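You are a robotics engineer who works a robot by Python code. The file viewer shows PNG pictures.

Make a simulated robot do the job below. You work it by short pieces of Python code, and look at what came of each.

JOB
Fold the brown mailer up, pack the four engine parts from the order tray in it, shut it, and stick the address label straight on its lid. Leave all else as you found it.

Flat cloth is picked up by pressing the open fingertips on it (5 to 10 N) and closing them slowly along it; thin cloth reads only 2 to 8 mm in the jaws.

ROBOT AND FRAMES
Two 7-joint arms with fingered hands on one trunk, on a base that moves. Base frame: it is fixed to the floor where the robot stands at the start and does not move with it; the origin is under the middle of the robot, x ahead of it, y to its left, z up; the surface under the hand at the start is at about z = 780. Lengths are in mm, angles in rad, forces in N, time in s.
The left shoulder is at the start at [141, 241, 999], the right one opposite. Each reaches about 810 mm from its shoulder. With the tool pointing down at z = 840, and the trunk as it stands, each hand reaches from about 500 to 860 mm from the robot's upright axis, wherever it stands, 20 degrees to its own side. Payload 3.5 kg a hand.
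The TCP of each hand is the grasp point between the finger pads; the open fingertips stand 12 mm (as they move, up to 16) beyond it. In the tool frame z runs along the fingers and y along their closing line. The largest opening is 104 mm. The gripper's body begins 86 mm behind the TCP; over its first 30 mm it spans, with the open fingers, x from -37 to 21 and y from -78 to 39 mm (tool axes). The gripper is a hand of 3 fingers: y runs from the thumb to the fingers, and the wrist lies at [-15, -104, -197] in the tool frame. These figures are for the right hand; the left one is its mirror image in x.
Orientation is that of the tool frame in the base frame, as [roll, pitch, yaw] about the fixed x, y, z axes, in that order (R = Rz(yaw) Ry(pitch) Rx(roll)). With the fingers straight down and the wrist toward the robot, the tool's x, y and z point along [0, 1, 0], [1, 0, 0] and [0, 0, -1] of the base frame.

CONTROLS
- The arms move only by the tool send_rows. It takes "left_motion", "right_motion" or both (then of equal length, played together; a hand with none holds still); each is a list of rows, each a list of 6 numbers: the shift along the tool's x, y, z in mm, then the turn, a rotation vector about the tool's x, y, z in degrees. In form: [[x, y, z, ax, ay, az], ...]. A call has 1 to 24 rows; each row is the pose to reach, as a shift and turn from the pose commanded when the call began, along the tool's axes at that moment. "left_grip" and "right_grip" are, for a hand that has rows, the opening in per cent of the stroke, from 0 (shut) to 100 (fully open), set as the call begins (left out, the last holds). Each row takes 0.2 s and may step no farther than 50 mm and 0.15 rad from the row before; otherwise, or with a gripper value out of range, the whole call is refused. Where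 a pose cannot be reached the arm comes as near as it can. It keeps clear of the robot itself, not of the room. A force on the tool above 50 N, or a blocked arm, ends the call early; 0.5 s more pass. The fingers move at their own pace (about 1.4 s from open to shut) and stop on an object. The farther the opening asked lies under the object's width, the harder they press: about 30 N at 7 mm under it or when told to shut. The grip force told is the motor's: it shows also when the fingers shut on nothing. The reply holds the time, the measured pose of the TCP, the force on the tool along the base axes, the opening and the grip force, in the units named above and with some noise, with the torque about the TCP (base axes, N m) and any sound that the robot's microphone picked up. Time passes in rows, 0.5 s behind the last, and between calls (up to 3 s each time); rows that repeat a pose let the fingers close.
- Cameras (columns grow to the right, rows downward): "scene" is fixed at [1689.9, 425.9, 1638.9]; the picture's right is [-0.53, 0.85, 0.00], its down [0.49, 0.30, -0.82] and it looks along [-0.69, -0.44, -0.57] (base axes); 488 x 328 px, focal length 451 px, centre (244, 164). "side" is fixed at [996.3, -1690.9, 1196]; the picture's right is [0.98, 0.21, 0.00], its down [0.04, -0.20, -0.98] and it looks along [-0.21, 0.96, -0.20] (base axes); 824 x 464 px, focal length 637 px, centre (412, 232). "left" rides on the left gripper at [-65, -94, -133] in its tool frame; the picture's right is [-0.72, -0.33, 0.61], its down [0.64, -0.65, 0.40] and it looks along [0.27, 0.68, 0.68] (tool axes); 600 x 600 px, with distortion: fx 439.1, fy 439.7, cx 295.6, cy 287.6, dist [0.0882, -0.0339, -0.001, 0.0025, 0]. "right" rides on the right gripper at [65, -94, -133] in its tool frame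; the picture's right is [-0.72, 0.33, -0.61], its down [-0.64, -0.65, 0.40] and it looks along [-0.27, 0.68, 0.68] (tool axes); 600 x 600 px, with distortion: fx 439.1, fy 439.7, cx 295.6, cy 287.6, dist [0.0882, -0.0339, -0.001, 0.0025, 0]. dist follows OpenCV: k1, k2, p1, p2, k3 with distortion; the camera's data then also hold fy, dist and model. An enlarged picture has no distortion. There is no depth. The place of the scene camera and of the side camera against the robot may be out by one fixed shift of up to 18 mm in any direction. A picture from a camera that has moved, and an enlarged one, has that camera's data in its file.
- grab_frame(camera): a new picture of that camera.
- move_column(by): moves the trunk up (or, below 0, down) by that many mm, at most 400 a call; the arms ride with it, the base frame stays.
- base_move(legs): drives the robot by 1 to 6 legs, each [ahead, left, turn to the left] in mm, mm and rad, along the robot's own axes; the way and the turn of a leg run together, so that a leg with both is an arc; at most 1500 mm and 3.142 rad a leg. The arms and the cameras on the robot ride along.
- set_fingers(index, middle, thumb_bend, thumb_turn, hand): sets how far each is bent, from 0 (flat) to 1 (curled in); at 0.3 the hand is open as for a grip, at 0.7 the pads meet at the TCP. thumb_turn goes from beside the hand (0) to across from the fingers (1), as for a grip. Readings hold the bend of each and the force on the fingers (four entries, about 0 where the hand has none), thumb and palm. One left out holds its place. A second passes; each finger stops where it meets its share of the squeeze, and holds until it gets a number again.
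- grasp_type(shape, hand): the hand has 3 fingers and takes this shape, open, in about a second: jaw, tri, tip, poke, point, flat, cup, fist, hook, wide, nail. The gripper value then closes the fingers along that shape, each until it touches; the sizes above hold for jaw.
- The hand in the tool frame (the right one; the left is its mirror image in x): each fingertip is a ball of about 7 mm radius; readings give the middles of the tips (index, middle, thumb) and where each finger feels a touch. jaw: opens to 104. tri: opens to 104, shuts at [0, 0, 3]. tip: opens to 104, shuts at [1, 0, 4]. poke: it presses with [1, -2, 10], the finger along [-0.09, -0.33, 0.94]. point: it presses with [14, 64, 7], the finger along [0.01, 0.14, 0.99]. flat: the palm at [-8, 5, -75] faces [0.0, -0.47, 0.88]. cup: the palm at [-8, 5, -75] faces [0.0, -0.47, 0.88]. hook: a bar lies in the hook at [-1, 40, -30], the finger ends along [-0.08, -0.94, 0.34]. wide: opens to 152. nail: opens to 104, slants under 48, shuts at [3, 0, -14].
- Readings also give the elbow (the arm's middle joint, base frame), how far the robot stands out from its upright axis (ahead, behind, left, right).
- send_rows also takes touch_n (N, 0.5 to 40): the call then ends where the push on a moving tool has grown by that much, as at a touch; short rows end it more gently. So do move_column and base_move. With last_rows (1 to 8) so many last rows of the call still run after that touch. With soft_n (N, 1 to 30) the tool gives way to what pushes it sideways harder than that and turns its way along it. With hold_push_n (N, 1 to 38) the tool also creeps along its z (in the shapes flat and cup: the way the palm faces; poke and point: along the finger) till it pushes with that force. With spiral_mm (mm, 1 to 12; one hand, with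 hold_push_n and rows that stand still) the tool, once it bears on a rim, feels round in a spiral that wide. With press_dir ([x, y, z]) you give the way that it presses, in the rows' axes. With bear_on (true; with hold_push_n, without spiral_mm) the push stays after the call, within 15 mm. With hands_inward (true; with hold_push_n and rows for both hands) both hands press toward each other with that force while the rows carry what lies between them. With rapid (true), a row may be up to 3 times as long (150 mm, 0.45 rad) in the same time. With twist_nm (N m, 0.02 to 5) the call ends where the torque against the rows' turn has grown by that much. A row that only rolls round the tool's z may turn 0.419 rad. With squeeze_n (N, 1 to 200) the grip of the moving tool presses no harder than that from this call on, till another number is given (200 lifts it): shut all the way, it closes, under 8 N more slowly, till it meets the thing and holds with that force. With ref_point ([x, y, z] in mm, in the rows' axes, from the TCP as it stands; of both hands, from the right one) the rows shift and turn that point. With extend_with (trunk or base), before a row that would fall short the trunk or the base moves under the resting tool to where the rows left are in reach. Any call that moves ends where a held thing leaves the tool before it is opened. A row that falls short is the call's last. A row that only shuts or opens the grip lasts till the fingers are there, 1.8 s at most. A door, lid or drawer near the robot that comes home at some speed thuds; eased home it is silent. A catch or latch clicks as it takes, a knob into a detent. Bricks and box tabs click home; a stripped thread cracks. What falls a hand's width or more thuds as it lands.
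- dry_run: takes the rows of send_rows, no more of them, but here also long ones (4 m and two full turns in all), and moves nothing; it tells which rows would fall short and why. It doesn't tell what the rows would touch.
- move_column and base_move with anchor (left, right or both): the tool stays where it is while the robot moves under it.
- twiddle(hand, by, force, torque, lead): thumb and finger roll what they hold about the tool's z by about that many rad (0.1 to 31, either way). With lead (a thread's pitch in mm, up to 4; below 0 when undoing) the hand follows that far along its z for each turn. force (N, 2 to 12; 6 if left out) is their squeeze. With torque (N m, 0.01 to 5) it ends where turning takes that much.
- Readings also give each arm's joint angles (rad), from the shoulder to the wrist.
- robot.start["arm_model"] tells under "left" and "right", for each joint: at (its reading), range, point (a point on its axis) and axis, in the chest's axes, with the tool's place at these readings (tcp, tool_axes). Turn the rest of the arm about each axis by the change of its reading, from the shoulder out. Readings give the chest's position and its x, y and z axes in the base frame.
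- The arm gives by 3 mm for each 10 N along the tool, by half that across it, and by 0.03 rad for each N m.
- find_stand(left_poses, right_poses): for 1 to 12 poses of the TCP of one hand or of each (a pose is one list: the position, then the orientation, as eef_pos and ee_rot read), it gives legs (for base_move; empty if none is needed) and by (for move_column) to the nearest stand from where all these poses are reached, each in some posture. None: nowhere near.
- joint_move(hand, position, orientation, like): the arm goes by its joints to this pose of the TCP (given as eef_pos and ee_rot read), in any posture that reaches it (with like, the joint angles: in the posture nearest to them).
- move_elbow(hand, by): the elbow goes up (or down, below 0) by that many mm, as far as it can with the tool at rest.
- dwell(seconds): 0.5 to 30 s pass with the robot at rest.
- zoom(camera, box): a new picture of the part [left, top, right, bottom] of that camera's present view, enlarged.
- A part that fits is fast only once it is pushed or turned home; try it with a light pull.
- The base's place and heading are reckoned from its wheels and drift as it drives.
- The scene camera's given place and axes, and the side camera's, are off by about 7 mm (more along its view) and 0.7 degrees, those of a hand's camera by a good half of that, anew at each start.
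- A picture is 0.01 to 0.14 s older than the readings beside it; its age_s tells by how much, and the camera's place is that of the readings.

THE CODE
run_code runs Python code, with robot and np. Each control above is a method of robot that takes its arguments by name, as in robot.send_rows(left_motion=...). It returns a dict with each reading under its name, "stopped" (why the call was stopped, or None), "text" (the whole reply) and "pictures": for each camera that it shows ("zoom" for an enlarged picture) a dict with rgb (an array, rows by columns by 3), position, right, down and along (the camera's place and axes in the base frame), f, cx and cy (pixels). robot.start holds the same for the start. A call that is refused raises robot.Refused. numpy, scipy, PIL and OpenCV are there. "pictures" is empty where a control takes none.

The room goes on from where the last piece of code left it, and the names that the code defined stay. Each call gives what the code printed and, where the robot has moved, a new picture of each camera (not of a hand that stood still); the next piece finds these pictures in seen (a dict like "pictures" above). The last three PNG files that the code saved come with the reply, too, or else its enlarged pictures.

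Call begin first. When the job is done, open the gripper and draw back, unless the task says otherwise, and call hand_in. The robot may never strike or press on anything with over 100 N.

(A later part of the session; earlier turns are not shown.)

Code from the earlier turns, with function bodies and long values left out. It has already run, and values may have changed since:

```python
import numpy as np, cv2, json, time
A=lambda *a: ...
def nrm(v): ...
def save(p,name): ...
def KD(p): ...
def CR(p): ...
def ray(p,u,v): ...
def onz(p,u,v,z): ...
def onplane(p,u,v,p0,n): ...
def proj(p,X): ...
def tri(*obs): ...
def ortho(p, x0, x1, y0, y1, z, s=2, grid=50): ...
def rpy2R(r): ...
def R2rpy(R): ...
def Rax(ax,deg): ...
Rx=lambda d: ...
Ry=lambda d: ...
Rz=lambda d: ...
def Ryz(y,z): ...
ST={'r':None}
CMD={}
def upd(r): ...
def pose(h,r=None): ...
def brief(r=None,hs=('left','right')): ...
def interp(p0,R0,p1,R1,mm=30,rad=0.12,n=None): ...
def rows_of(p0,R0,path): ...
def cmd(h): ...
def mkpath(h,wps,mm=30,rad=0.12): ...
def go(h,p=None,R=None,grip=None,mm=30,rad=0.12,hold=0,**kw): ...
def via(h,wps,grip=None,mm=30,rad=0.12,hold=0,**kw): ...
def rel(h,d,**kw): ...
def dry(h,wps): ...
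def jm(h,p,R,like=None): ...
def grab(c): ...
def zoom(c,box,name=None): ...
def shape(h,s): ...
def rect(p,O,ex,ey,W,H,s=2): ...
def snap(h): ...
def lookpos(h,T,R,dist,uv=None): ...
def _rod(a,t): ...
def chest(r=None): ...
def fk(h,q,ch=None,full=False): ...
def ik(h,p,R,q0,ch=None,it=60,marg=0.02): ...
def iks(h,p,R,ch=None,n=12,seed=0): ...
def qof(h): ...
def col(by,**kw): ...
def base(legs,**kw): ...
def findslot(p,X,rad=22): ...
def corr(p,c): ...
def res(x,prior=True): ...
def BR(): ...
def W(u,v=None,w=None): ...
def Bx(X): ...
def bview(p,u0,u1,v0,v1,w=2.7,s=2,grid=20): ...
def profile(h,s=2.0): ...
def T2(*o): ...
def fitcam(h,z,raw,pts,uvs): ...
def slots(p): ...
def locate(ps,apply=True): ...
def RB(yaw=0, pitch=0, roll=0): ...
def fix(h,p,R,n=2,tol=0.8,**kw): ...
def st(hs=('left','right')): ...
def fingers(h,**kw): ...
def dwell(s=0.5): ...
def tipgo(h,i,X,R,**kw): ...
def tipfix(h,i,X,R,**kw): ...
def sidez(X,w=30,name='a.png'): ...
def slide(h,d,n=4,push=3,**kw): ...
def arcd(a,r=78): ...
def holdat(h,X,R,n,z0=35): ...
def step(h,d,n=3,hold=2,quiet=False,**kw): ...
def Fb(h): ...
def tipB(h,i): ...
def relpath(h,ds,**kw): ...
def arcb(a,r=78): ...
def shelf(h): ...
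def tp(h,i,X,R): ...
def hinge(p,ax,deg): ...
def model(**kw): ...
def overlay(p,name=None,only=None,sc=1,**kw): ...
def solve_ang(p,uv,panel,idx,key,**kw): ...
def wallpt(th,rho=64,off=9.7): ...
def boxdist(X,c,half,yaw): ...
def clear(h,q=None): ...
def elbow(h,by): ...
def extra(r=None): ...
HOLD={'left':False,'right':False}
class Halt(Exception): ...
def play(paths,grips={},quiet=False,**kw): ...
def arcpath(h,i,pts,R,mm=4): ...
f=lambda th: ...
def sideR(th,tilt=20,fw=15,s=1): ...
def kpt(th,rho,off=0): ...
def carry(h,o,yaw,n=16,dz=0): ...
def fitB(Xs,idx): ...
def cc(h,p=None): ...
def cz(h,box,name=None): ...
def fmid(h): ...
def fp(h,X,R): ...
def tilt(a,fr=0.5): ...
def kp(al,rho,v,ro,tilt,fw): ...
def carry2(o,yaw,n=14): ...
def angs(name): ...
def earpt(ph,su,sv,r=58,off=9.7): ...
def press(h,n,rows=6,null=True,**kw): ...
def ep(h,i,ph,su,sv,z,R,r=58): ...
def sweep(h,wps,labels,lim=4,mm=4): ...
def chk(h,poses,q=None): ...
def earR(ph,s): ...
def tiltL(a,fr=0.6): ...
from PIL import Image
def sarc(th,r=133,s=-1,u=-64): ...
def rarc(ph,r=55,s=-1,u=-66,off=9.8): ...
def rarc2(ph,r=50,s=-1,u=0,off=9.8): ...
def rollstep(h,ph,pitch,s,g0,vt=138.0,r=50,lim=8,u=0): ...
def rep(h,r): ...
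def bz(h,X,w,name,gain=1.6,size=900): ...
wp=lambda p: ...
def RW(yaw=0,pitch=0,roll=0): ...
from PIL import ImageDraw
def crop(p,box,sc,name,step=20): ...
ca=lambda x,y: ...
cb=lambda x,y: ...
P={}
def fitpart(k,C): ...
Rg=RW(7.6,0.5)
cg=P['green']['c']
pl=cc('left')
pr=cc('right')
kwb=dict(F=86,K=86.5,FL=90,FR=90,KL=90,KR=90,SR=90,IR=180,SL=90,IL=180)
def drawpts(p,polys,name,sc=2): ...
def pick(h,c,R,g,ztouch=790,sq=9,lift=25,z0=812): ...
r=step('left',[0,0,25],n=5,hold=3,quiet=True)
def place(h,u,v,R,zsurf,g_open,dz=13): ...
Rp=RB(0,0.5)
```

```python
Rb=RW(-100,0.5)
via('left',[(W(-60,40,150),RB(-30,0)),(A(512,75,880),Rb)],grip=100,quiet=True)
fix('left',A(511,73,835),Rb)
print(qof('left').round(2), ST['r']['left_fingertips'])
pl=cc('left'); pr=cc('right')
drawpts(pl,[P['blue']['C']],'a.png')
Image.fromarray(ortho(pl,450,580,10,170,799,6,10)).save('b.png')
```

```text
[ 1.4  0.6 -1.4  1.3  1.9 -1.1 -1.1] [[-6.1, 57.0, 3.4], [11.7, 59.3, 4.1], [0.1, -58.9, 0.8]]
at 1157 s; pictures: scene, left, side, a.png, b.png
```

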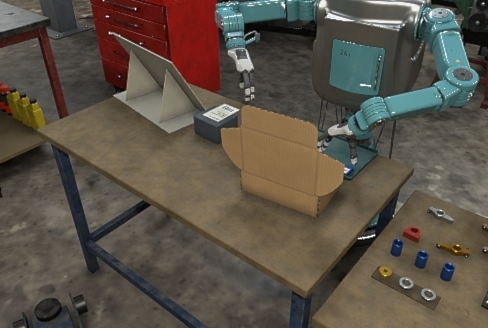

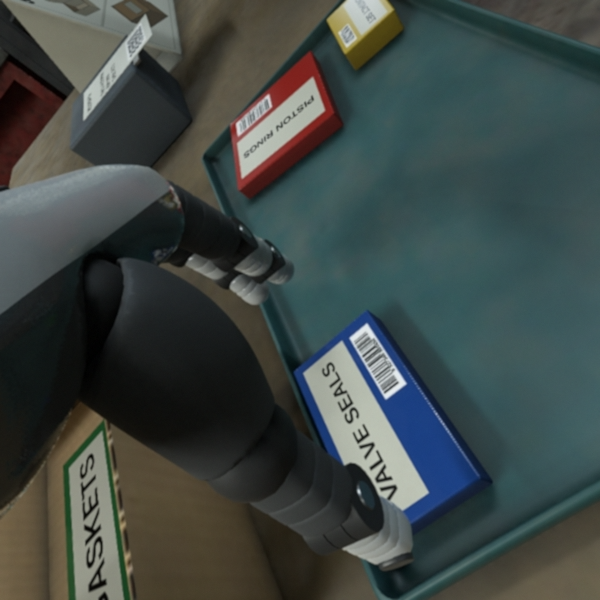

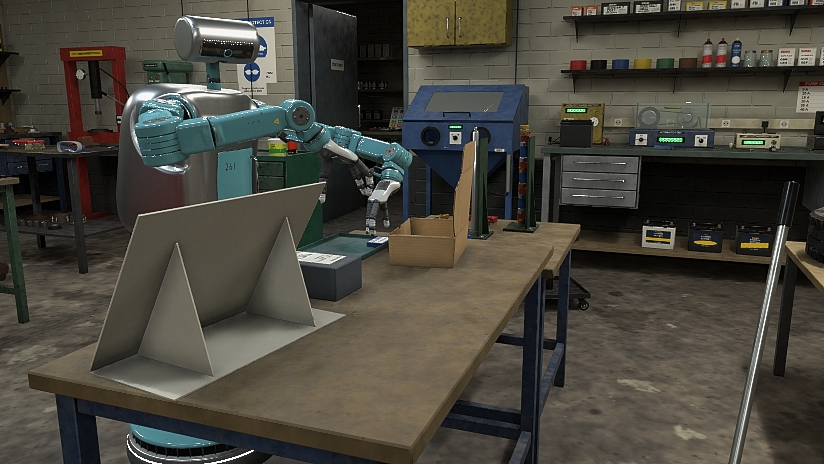

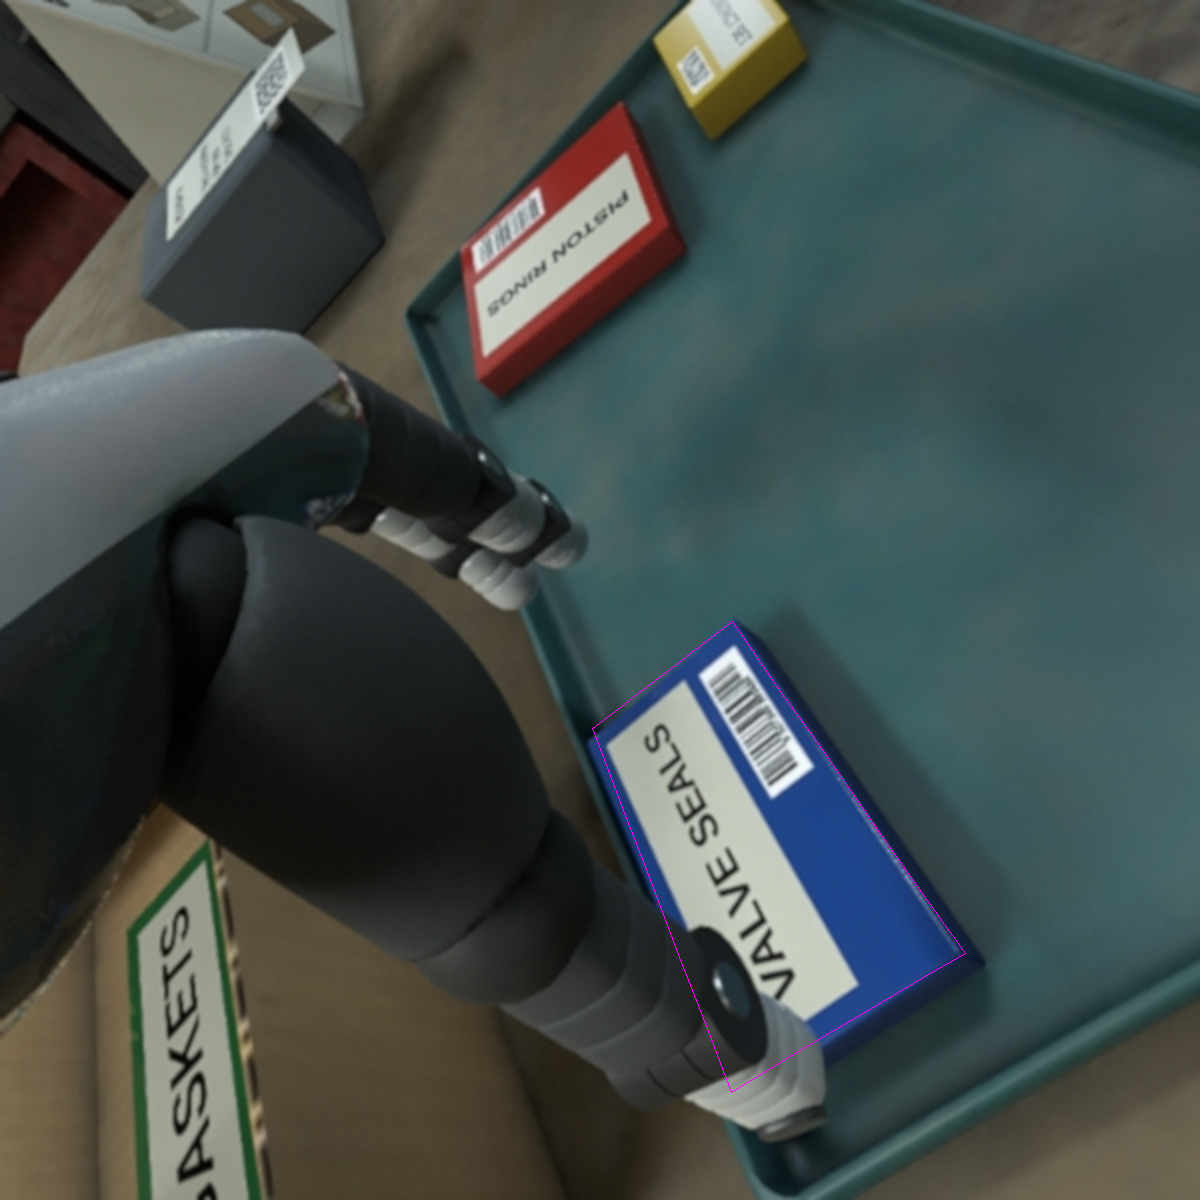

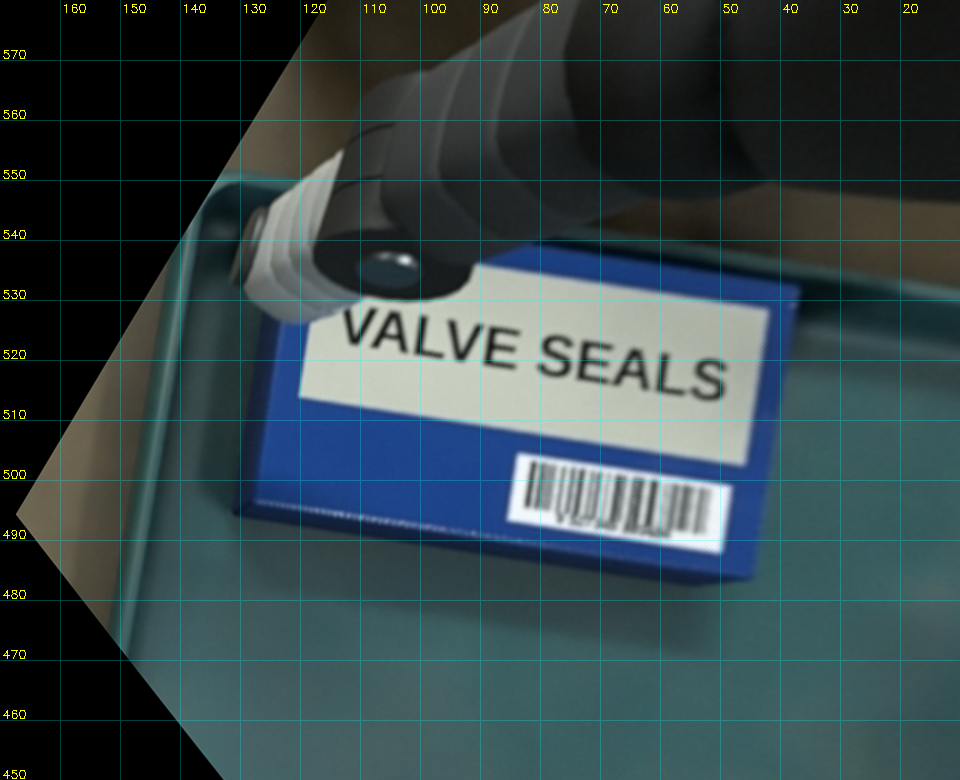

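```python
Rb=RW(-98.6,1.5); ax=A(np.cos(np.radians(81.4)),np.sin(np.radians(81.4)),0)
T0=A(521,132.3,0)
tipgo('left',2,T0+A(0,0,816),Rb,quiet=True,mm=8); tipfix('left',2,T0+A(0,0,812),Rb)
def tipW(h,i): p,R=pose(h); return (p+R@A(ST['r'][h+'_fingertips'][i])).round(1)
print(tipW('left',2))
for d,z in [(0,805),(0,800.5),(-4,800),(-8,798),(-8,794)]:
    go('left',*tp('left',2,T0+ax*d+A(0,0,z),Rb),mm=2.5,quiet=True); ff=ST['r']['left_finger forces']; print(d,z,tipW('left',2),ST['r']['left_force'],ff)
    if max(ff)>3: break
```

```text
[520.7 132.9 813.8]
0 805 [520.2 134.3 805.4] [-0.8, -0.7, 0.4] [0.1, 0.0, 0.0, 0.1, 0.0, 0.0]
0 800.5 [518.8 135.3 802.4] [-1.5, -1.7, 5.0] [0.1, 0.0, 0.1, 0.1, 4.8, 0.1]
at 1163 s; pictures: scene, left, side
```

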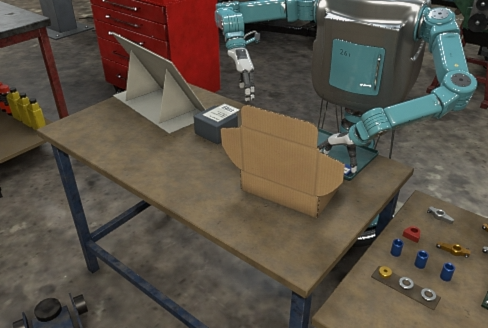

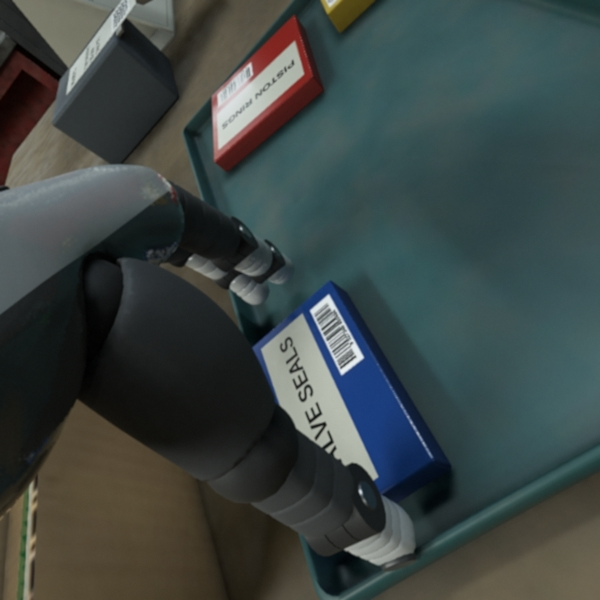

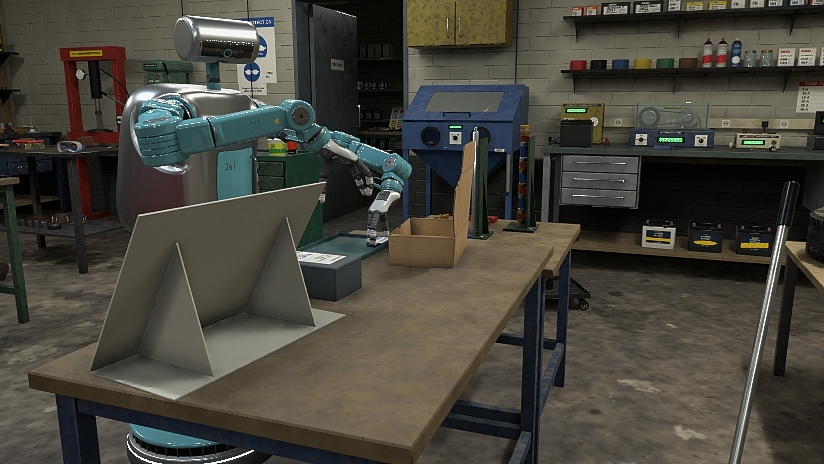

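```python
def wstep(h,d,n=2,hold=2,**kw):
    r=step(h,BR().T@A(d),n=n,hold=hold,quiet=True,**kw); print(d,'tcp',pose(h)[0].round(1),'thumb',tipW(h,2),r[h+'_force'],r[h+'_finger forces']); return r
wstep('left',[0,-3.5,0.5]); wstep('left',[-0.5,-4,-1.5]); wstep('left',[-0.5,-3,-2]);
pl=cc('left')
Image.fromarray(ortho(pl,450,580,10,170,799,5,10)).save('b.png')
```

```text
[0, -3.5, 0.5] tcp [510.7  72.6 802.8] thumb [519.1 130.8 800.2] [-0.1, 0.7, 0.5] [0.0, 0.0, 0.0, 0.0, 0.0, 0.0]
[-0.5, -4, -1.5] tcp [511.   69.  801.1] thumb [519.4 127.2 798.3] [-0.8, 0.3, 0.6] [0.0, 0.1, 0.0, 0.0, 0.1, 0.1]
[-0.5, -3, -2] tcp [509.8  64.7 800. ] thumb [518.3 122.8 797.4] [-0.6, 0.9, -0.5] [0.1, 0.1, 0.1, 0.0, 0.2, 0.0]
at 1168 s; pictures: scene, left, side, b.png
```

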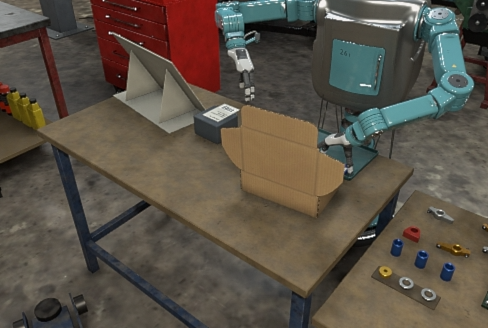

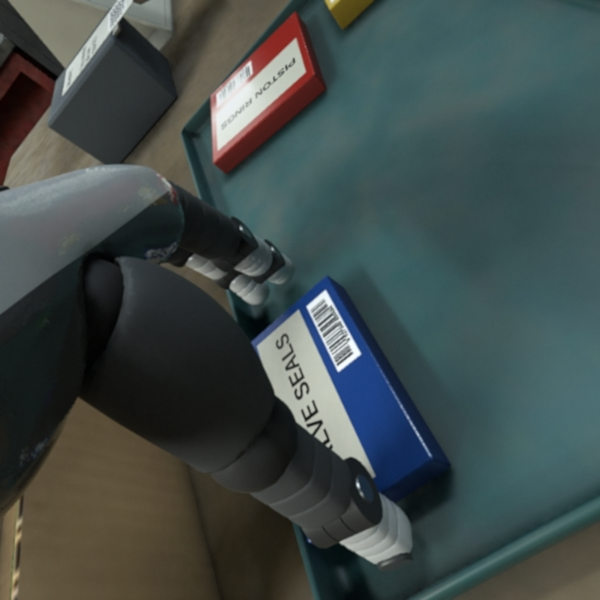

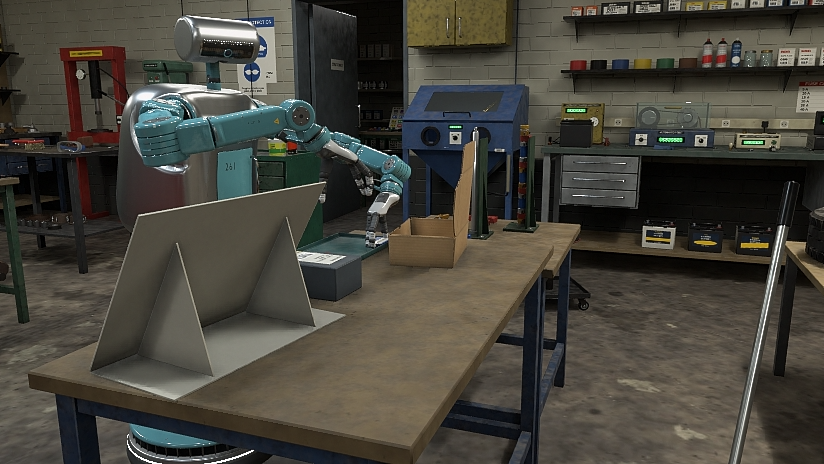

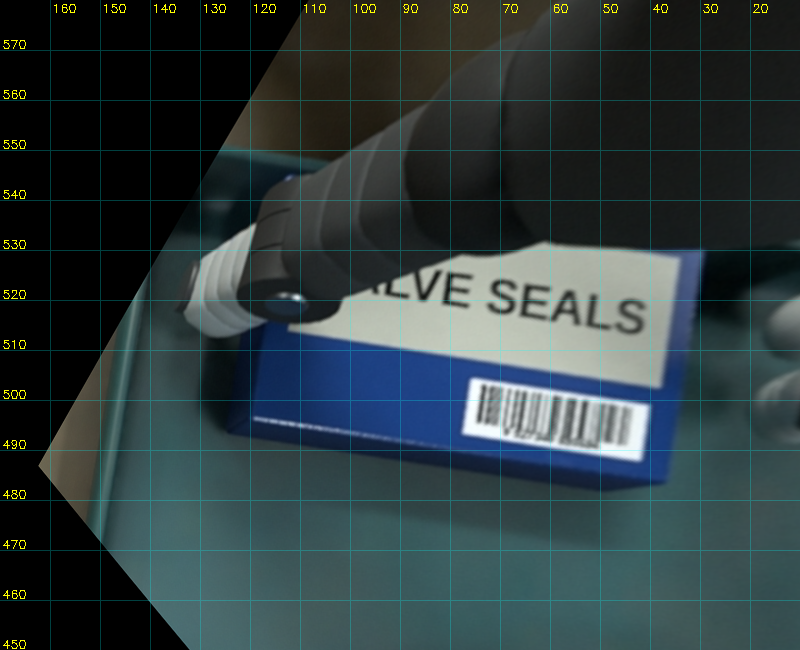

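```python
wstep('left',[1,4,-2.8],n=3)
r=upd(robot.send_rows(left_motion=[[0]*6]*6,left_grip=0,squeeze_n=9)); rep('left',r); print(pose('left')[0])
HOLD['left']=True
wstep('left',[-3,0,8],n=3,hold=0); wstep('left',[-3,0,25],n=4)
print(ST['r']['left_width'])
z2=sidez(A(513,70,815),45,'b.png')
```

```text
[1, 4, -2.8] tcp [510.2  69.  796.6] thumb [518.7 127.1 793.9] [0.0, 0.3, -0.2] [0.0, 0.0, 0.1, 0.0, 0.0, 0.0]
None 90.0 9.2 [2.4, 4.6, 0.1, 0.0, 6.5, 0.0] [[-5.8, 42.6, -0.4], [11.6, 41.9, 3.3], [-1.1, -43.0, 0.8]] [ 0.6 -0.1  0. ] [-188.    22.6   11.3] [-168.5  119.9   11.2] []
[510.2  68.8 796.7]
[-3, 0, 8] tcp [508.1  70.1 804.4] thumb [515.1 118.7 798.9] [-0.5, -1.0, -0.3] [2.3, 4.5, 0.0, 0.0, 6.7, 0.1]
[-3, 0, 25] tcp [507.5  69.9 831.1] thumb [514.6 118.5 825.7] [0.7, 0.1, -0.4] [2.3, 4.6, 0.0, 0.1, 6.7, 0.0]
89.9
at 1176 s; pictures: scene, left, side, b.png
```

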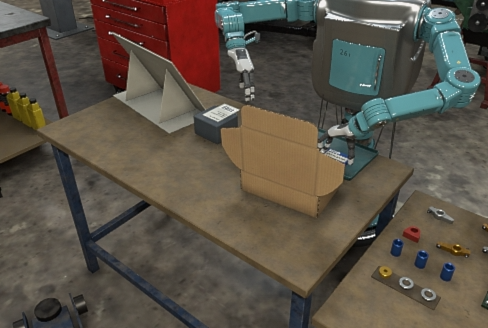

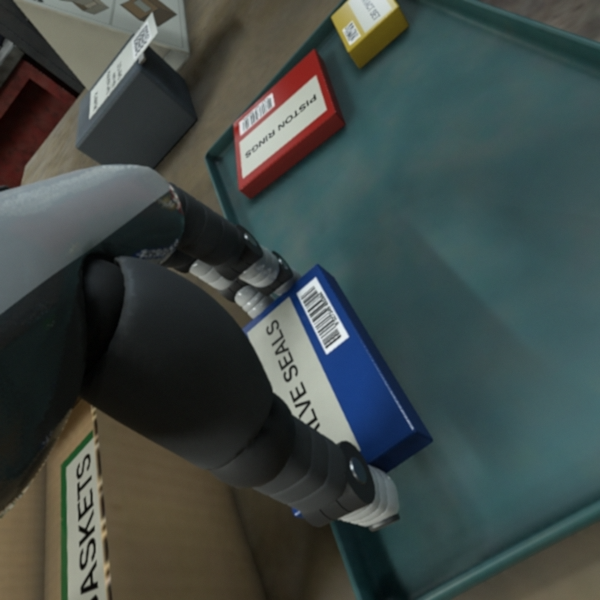

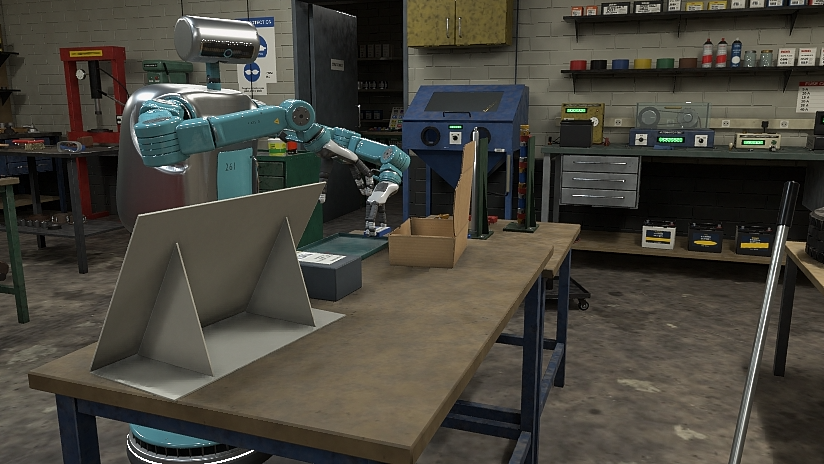

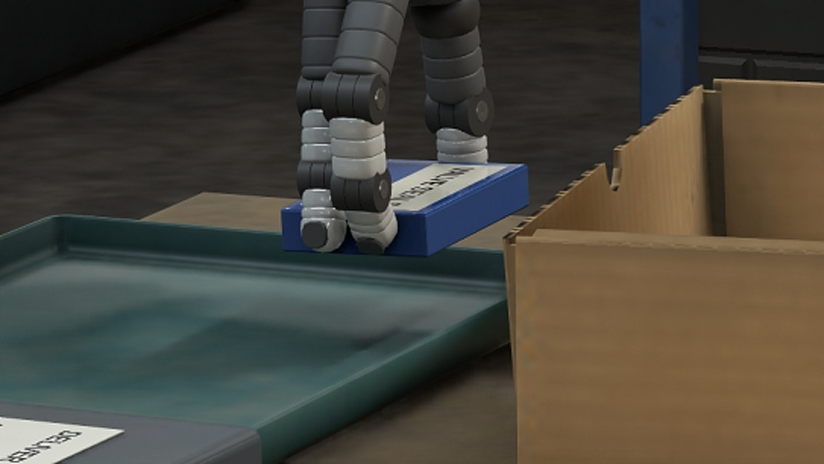

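```python
Rp=RB(0,1.5)
via('left',[(A(507,70,905),Rb),(W(-110,60,128),RB(-50,1.5)),(W(0,46,125),Rp)],mm=20,rad=0.1,quiet=True)
st(('left',)); print(ST['r']['left_width'],qof('left').round(2))
place('left',3,46,Rp,15,100,dz=14)
go('left',W(-60,170,170),RB(-50,5),quiet=True)
```

```text
L tcp [ -1.5  46.3 122.3] F [-0.3  0.1 -0.8] tips [[46.9, 41.1, 118.7], [44.3, 57.9, 119.7], [-50.5, 45.7, 116.8]] ff [0.6, 4.7, 0.0, 0.1, 5.3, 0.0] bend [0.37, 0.4, 0.36, 0.98]
87.8 [ 1.6  0.2 -1.6  1.   1.  -1.1  1. ]
touch at row 8
down [-0.2 44.6 25.2] [-0.8 -0.1  0.1] [0.5, 4.8, 0.0, 0.0, 5.3, 0.0]
None 102.0 0.1 [0.0, 0.0, 0.0, 0.0, 0.1, 0.1] None [0.6 0.7 0.1] [57.2 38.2 23.7] [-59.4  44.8  20.8] []
at 1195 s; pictures: scene, left, side
```

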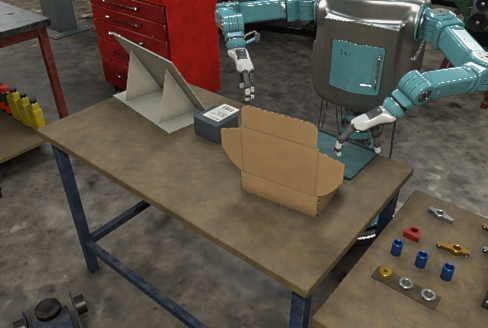

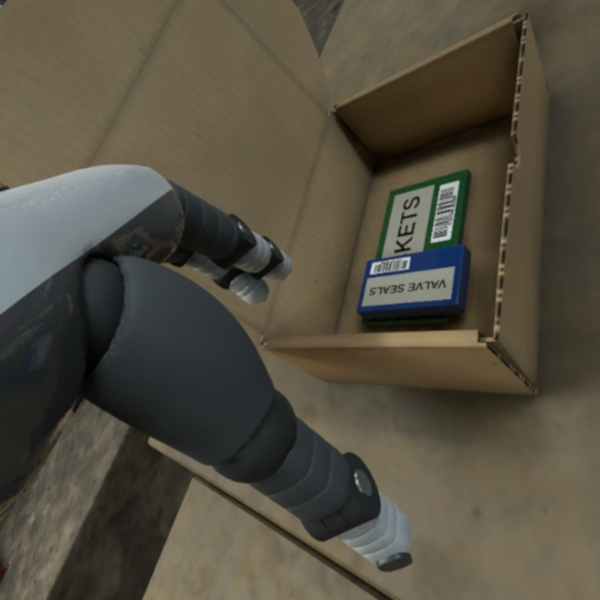

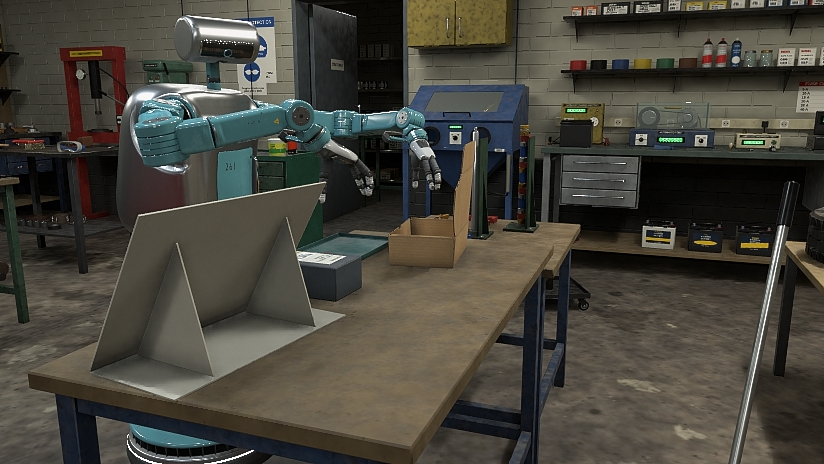

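```python
Ry_=RW(69.5,1.0); cy=P['yellow']['c']
chk('right',[(A(340,-143,870),Ry_),(A(340,-143,797),Ry_)])
via('right',[(A(420,-200,930),RW(60,0)),(A(340,-143,865),Ry_)],grip=80,quiet=True)
fix('right',A(340,-143,838),Ry_)
print(qof('right').round(2), ST['r']['right_fingertips'])
pr=cc('right')
drawpts(pr,[P['yellow']['C'],P['red']['C']],'a.png')
Image.fromarray(ortho(pr,285,400,-210,-90,799,7,10)).save('b.png')
```

```text
err 0.0 q [1.28, 1.02, -1.39, 2.36, 1.19, -0.92, 0.09] marg 0.16 {'table': 181, 'tray': 144, 'disp': 178, 'board': 267}
  err 0.2 q [1.13, 0.99, -1.48, 2.24, 1.01, -0.79, 0.05] marg 0.27 {'table': 111, 'tray': 71, 'disp': 139, 'board': 247}
[ 1.2  1.  -1.4  2.3  1.1 -0.9  0.1] [[5.9, 48.3, 4.4], [-10.9, 48.9, 4.0], [-0.6, -48.8, 3.0]]
at 1201 s; pictures: scene, right, side, a.png, b.png
```

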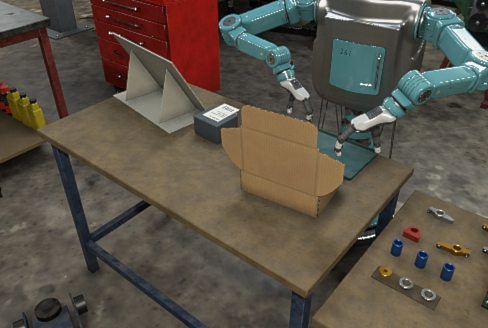

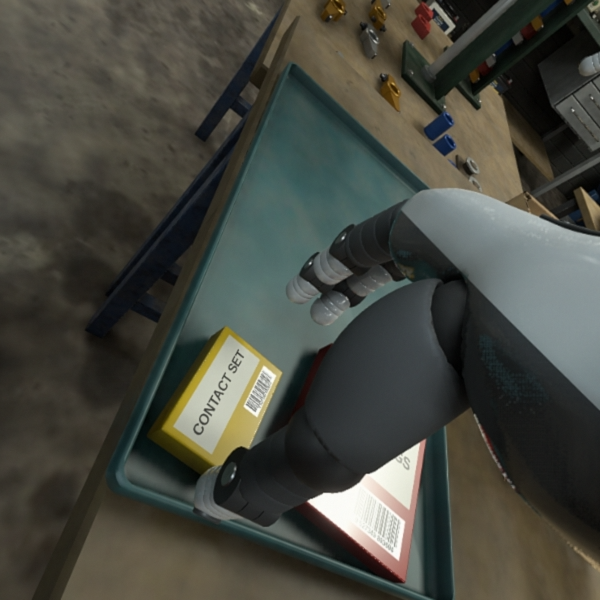

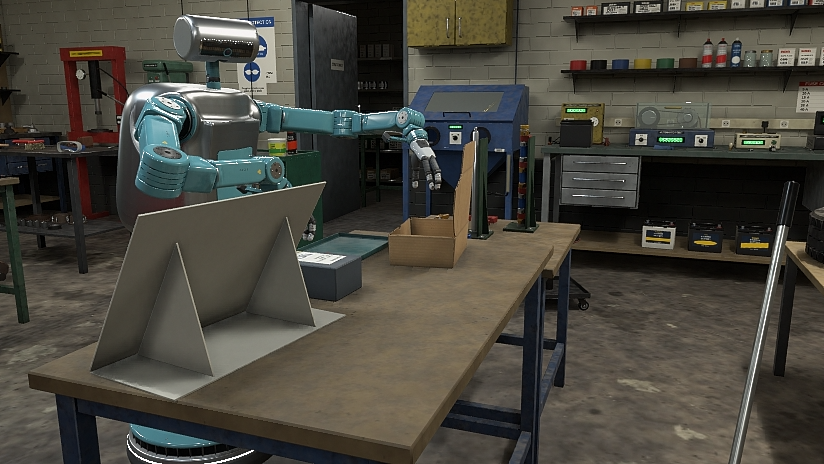

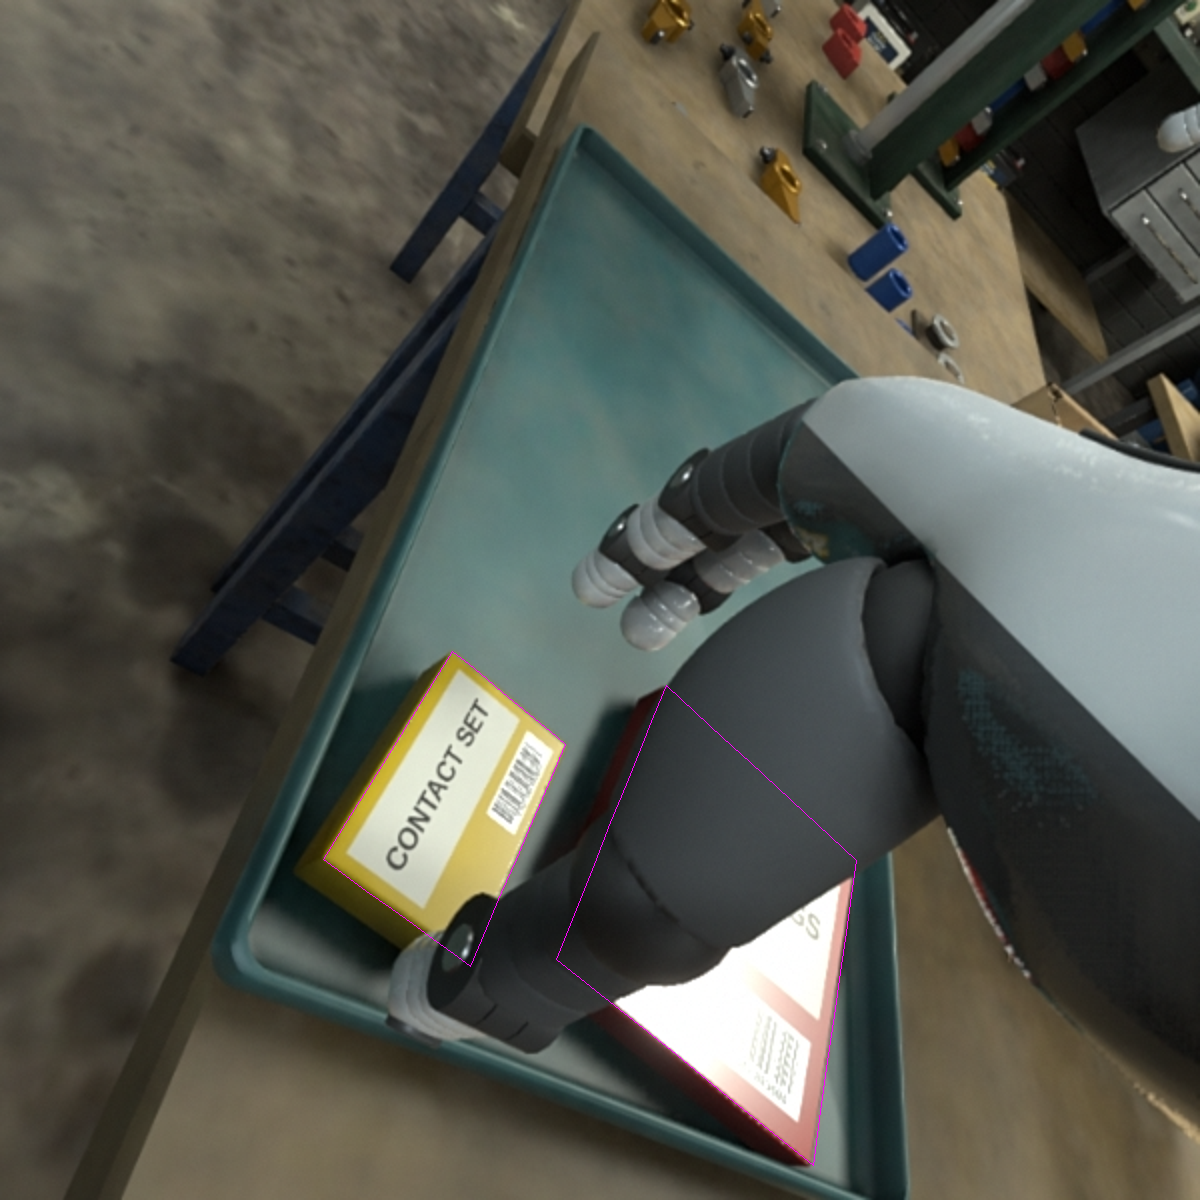

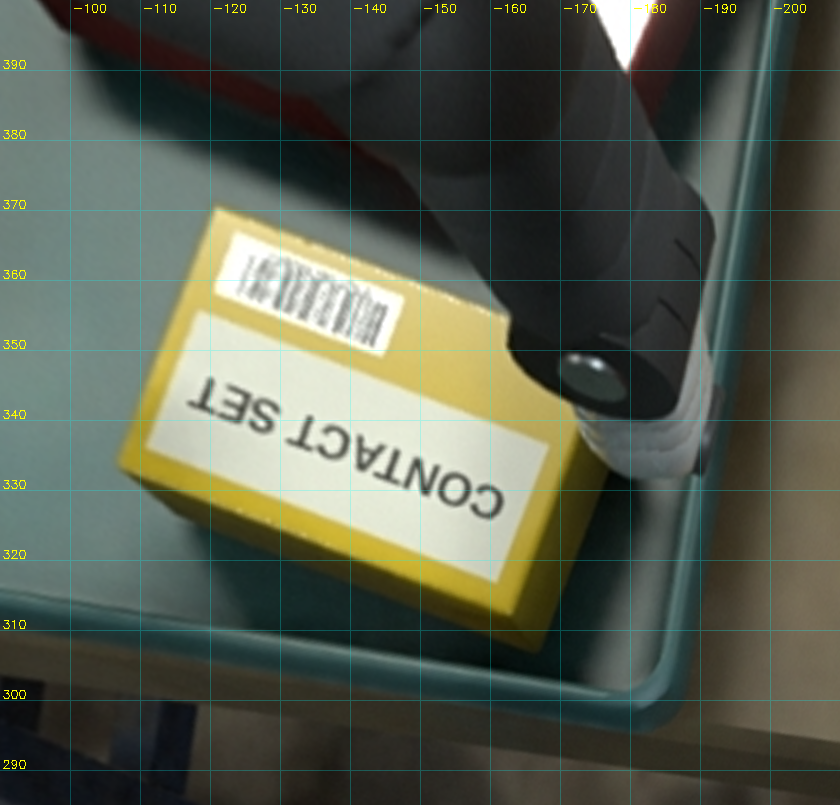

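```python
ax=A(np.cos(np.radians(69.5)),np.sin(np.radians(69.5)),0); T0=A(326.3,-180.2,0)
tipgo('right',2,T0+A(0,0,818),Ry_,quiet=True,mm=8); tipfix('right',2,T0+A(0,0,813),Ry_)
print(tipW('right',2))
ok=True
for d,z in [(0,808),(0.5,804.5),(4,803),(8,802),(13,800),(9,797),(8,794.5)]:
    CMD.pop('right',None)
    go('right',*tp('right',2,T0+ax*d+A(0,0,z),Ry_),mm=2.5,quiet=True); ff=ST['r']['right_finger forces']; print(d,z,tipW('right',2),ST['r']['right_force'],ff)
    if max(ff)>3: ok=False; break
if ok:
    r=upd(robot.send_rows(right_motion=[[0]*6]*6,right_grip=0,squeeze_n=9)); rep('right',r); print(pose('right')[0])
    HOLD['right']=True
    wstep('right',[1,1,30],n=5)
    print(ST['r']['right_width'])
```

```text
[ 325.2 -179.4  813.3]
0 808 [ 327.7 -179.5  807.4] [0.4, -0.3, 0.4] [0.1, 0.0, 0.1, 0.0, 0.0, 0.0]
0.5 804.5 [ 325.2 -179.6  805.8] [0.0, 0.3, 0.4] [0.0, 0.0, 0.0, 0.0, 0.0, 0.1]
4 803 [ 328.3 -177.5  802.4] [-0.7, 0.6, -0.6] [0.0, 0.0, 0.0, 0.0, 0.2, 0.0]
8 802 [ 327.6 -173.9  802.6] [-0.6, 0.4, 0.2] [0.0, 0.0, 0.1, 0.0, 0.1, 0.0]
13 800 [ 330.8 -167.3  799.5] [0.0, 0.5, 0.6] [0.0, 0.0, 0.1, 0.1, 0.0, 0.0]
9 797 [ 329.8 -171.6  796.6] [0.8, 0.5, 0.2] [0.0, 0.0, 0.0, 0.0, 0.1, 0.1]
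8 794.5 [ 328.5 -172.6  794.7] [-0.1, -0.1, -0.8] [0.1, 0.1, 0.1, 0.0, 0.1, 0.0]
None 54.1 9.0 [5.0, 3.8, 0.0, 0.0, 8.7, 0.0] [[6.4, 28.4, 3.9], [-10.6, 27.4, 4.2], [0.1, -31.3, 3.4]] [ 0.5 -0.1 -0.4] [-329.1  -93.    16. ] [-346.9 -161.4   15.4] []
[ 347.  -125.3  799.1]
[1, 1, 30] tcp [ 347.9 -124.4  829.9] thumb [ 334.9 -159.8  826.2] [0.5, -0.7, -1.0] [5.0, 3.7, 0.0, 0.0, 8.8, 0.0]
54.1
at 1213 s; pictures: scene, right, side
```

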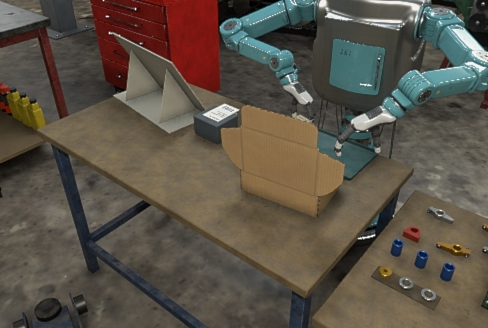

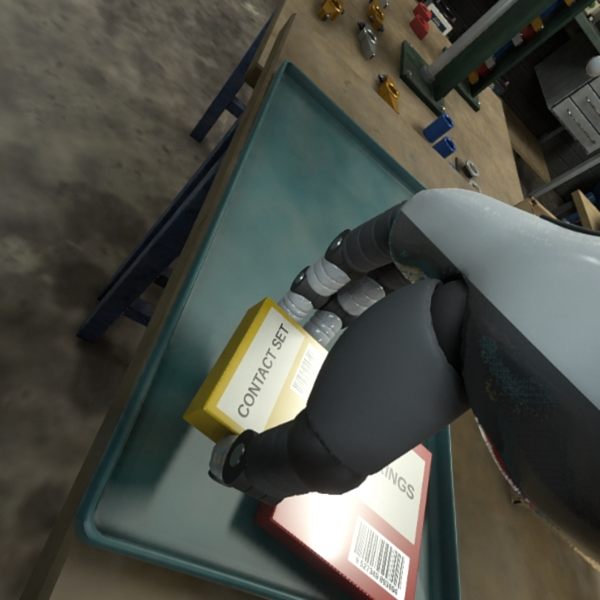

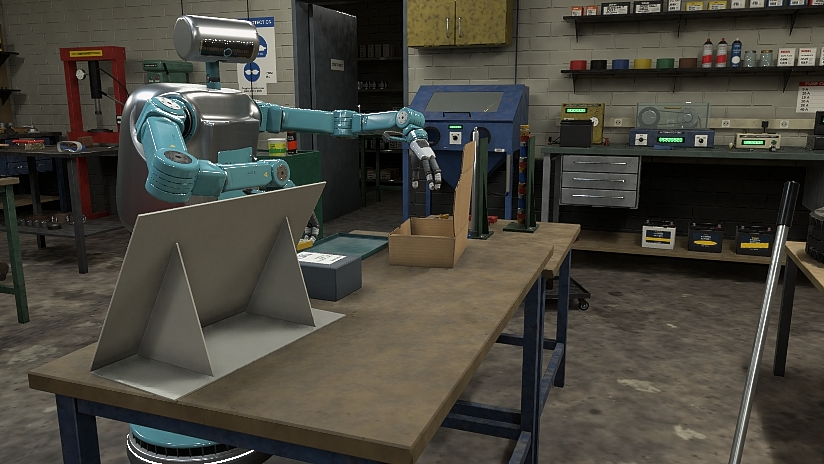

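```python
go('left',W(-110,230,190),RB(-55,5),quiet=True)
via('right',[(A(370,-125,890),Ry_),(A(480,-100,925),RW(35,1))],mm=20,rad=0.1,quiet=True)
r=base([[42,0,0]]); CMD.clear()
Rp=RB(0,1)
chk('right',[(W(2,46,125),Rp),(W(2,46,45),Rp)])
go('right',W(0,46,128),Rp,mm=20,rad=0.1)
pl=cc('left');pr=cc('right')
overlay(pl,'a.png',sc=2,**kwb)
```

```text
None [15.6, -19.8, -0.028] [80.2, -22.8, 1153.2]
  err 0.2 q [1.55, -0.26, -1.31, 0.67, 0.68, -1.2, 0.98] marg 0.15 {'table': 210, 'tray': 189, 'disp': 244, 'board': 384}
  err 0.1 q [1.43, -0.36, -1.36, 0.41, 0.63, -0.98, 0.96] marg 0.05 {'table': 130, 'tray': 115, 'disp': 242, 'board': 404}
R tcp [  1.8  46.  127.4] F [-0.1 -1.3  0. ] tips [[35.0, 51.3, 124.7], [34.5, 34.6, 124.3], [-36.0, 46.2, 123.9]] ff [4.7, 3.9, 0.1, 0.1, 8.7, 0.0] bend [0.5, 0.5, 0.48, 1.0]
at 1221 s; pictures: scene, right, left, side, a.png
```

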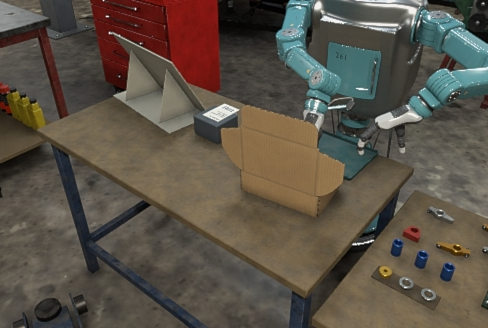

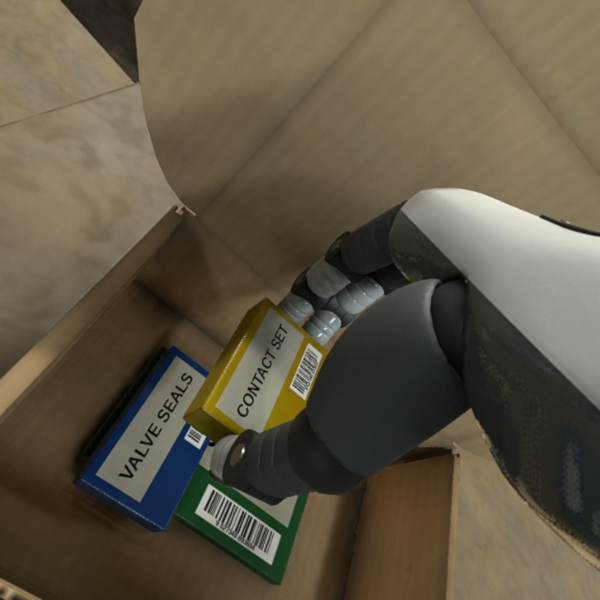

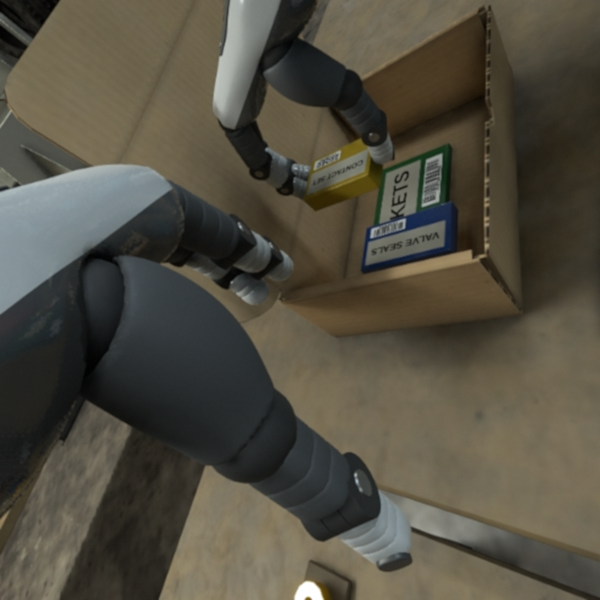

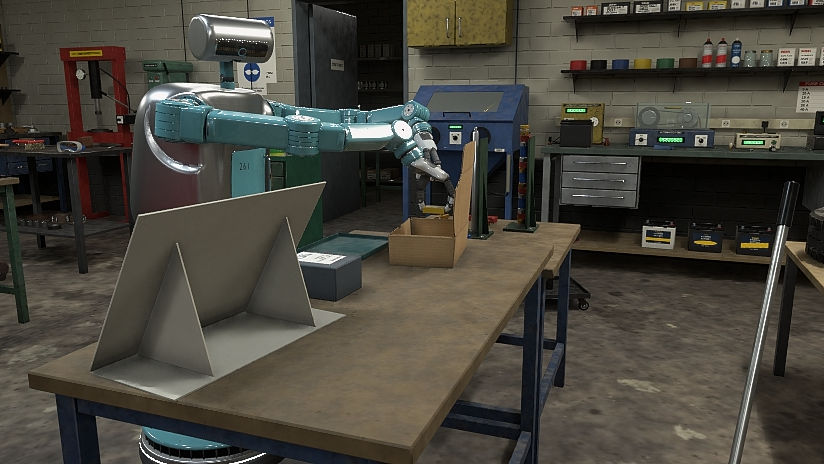

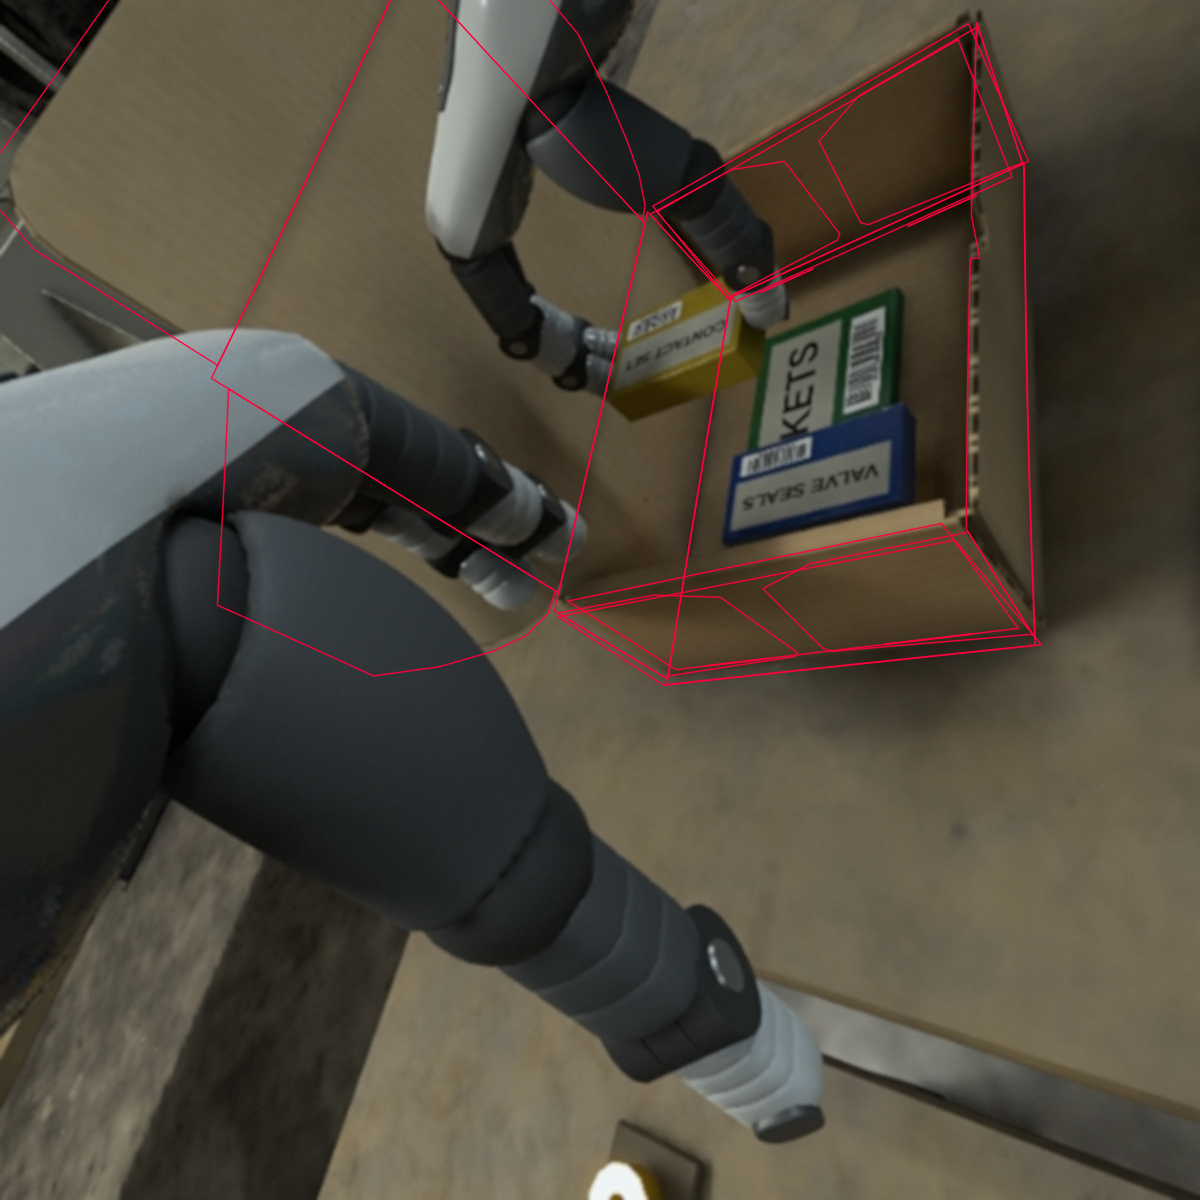

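```python
T2((pr,174,346),(pl,363.5,269)); T2((pr,166,529),(pl,452,203)); T2((pr,281,578),(pl,449,144.5))
Cb=[Bx(onz(pr,*uv,810)) for uv in [(174,346),(166,529),(76,479)]]; print(Cb)
c=(Cb[0]+Cb[1])/2; print(c)
place('right',float(c[0])+1,float(c[1]),Rp,29,76,dz=16)
go('right',W(-80,-100,150),RB(10,0),quiet=True)
```

```text
[724.3  63.7 807.9] [39.5 69.8 27.9] [1.2, 1.2]
[643.6  13.8 802.3] [-40.4  18.5  22.3] [0.0, 0.0]
[655.3 -71.8 789.7] [-27.3 -66.9   9.7] [1.1, 1.1]
[array([39.7, 70.3, 30. ]), array([-42.3,  21.4,  30. ]), array([-44.4,  72.1,  30. ])]
[-1.3 45.9 30. ]
touch at row 8
down [-1.3 46.5 40.3] [-0.6  0.3  0.8] [4.7, 4.1, 0.0, 0.0, 9.0, 0.0]
None 80.2 0.0 [0.0, 0.0, 0.0, 0.0, 0.0, 0.0] None [0.1 0.4 0.1] [44.  50.8 36.9] [-50.   44.2  37.2] []
at 1231 s; pictures: scene, right, side
```

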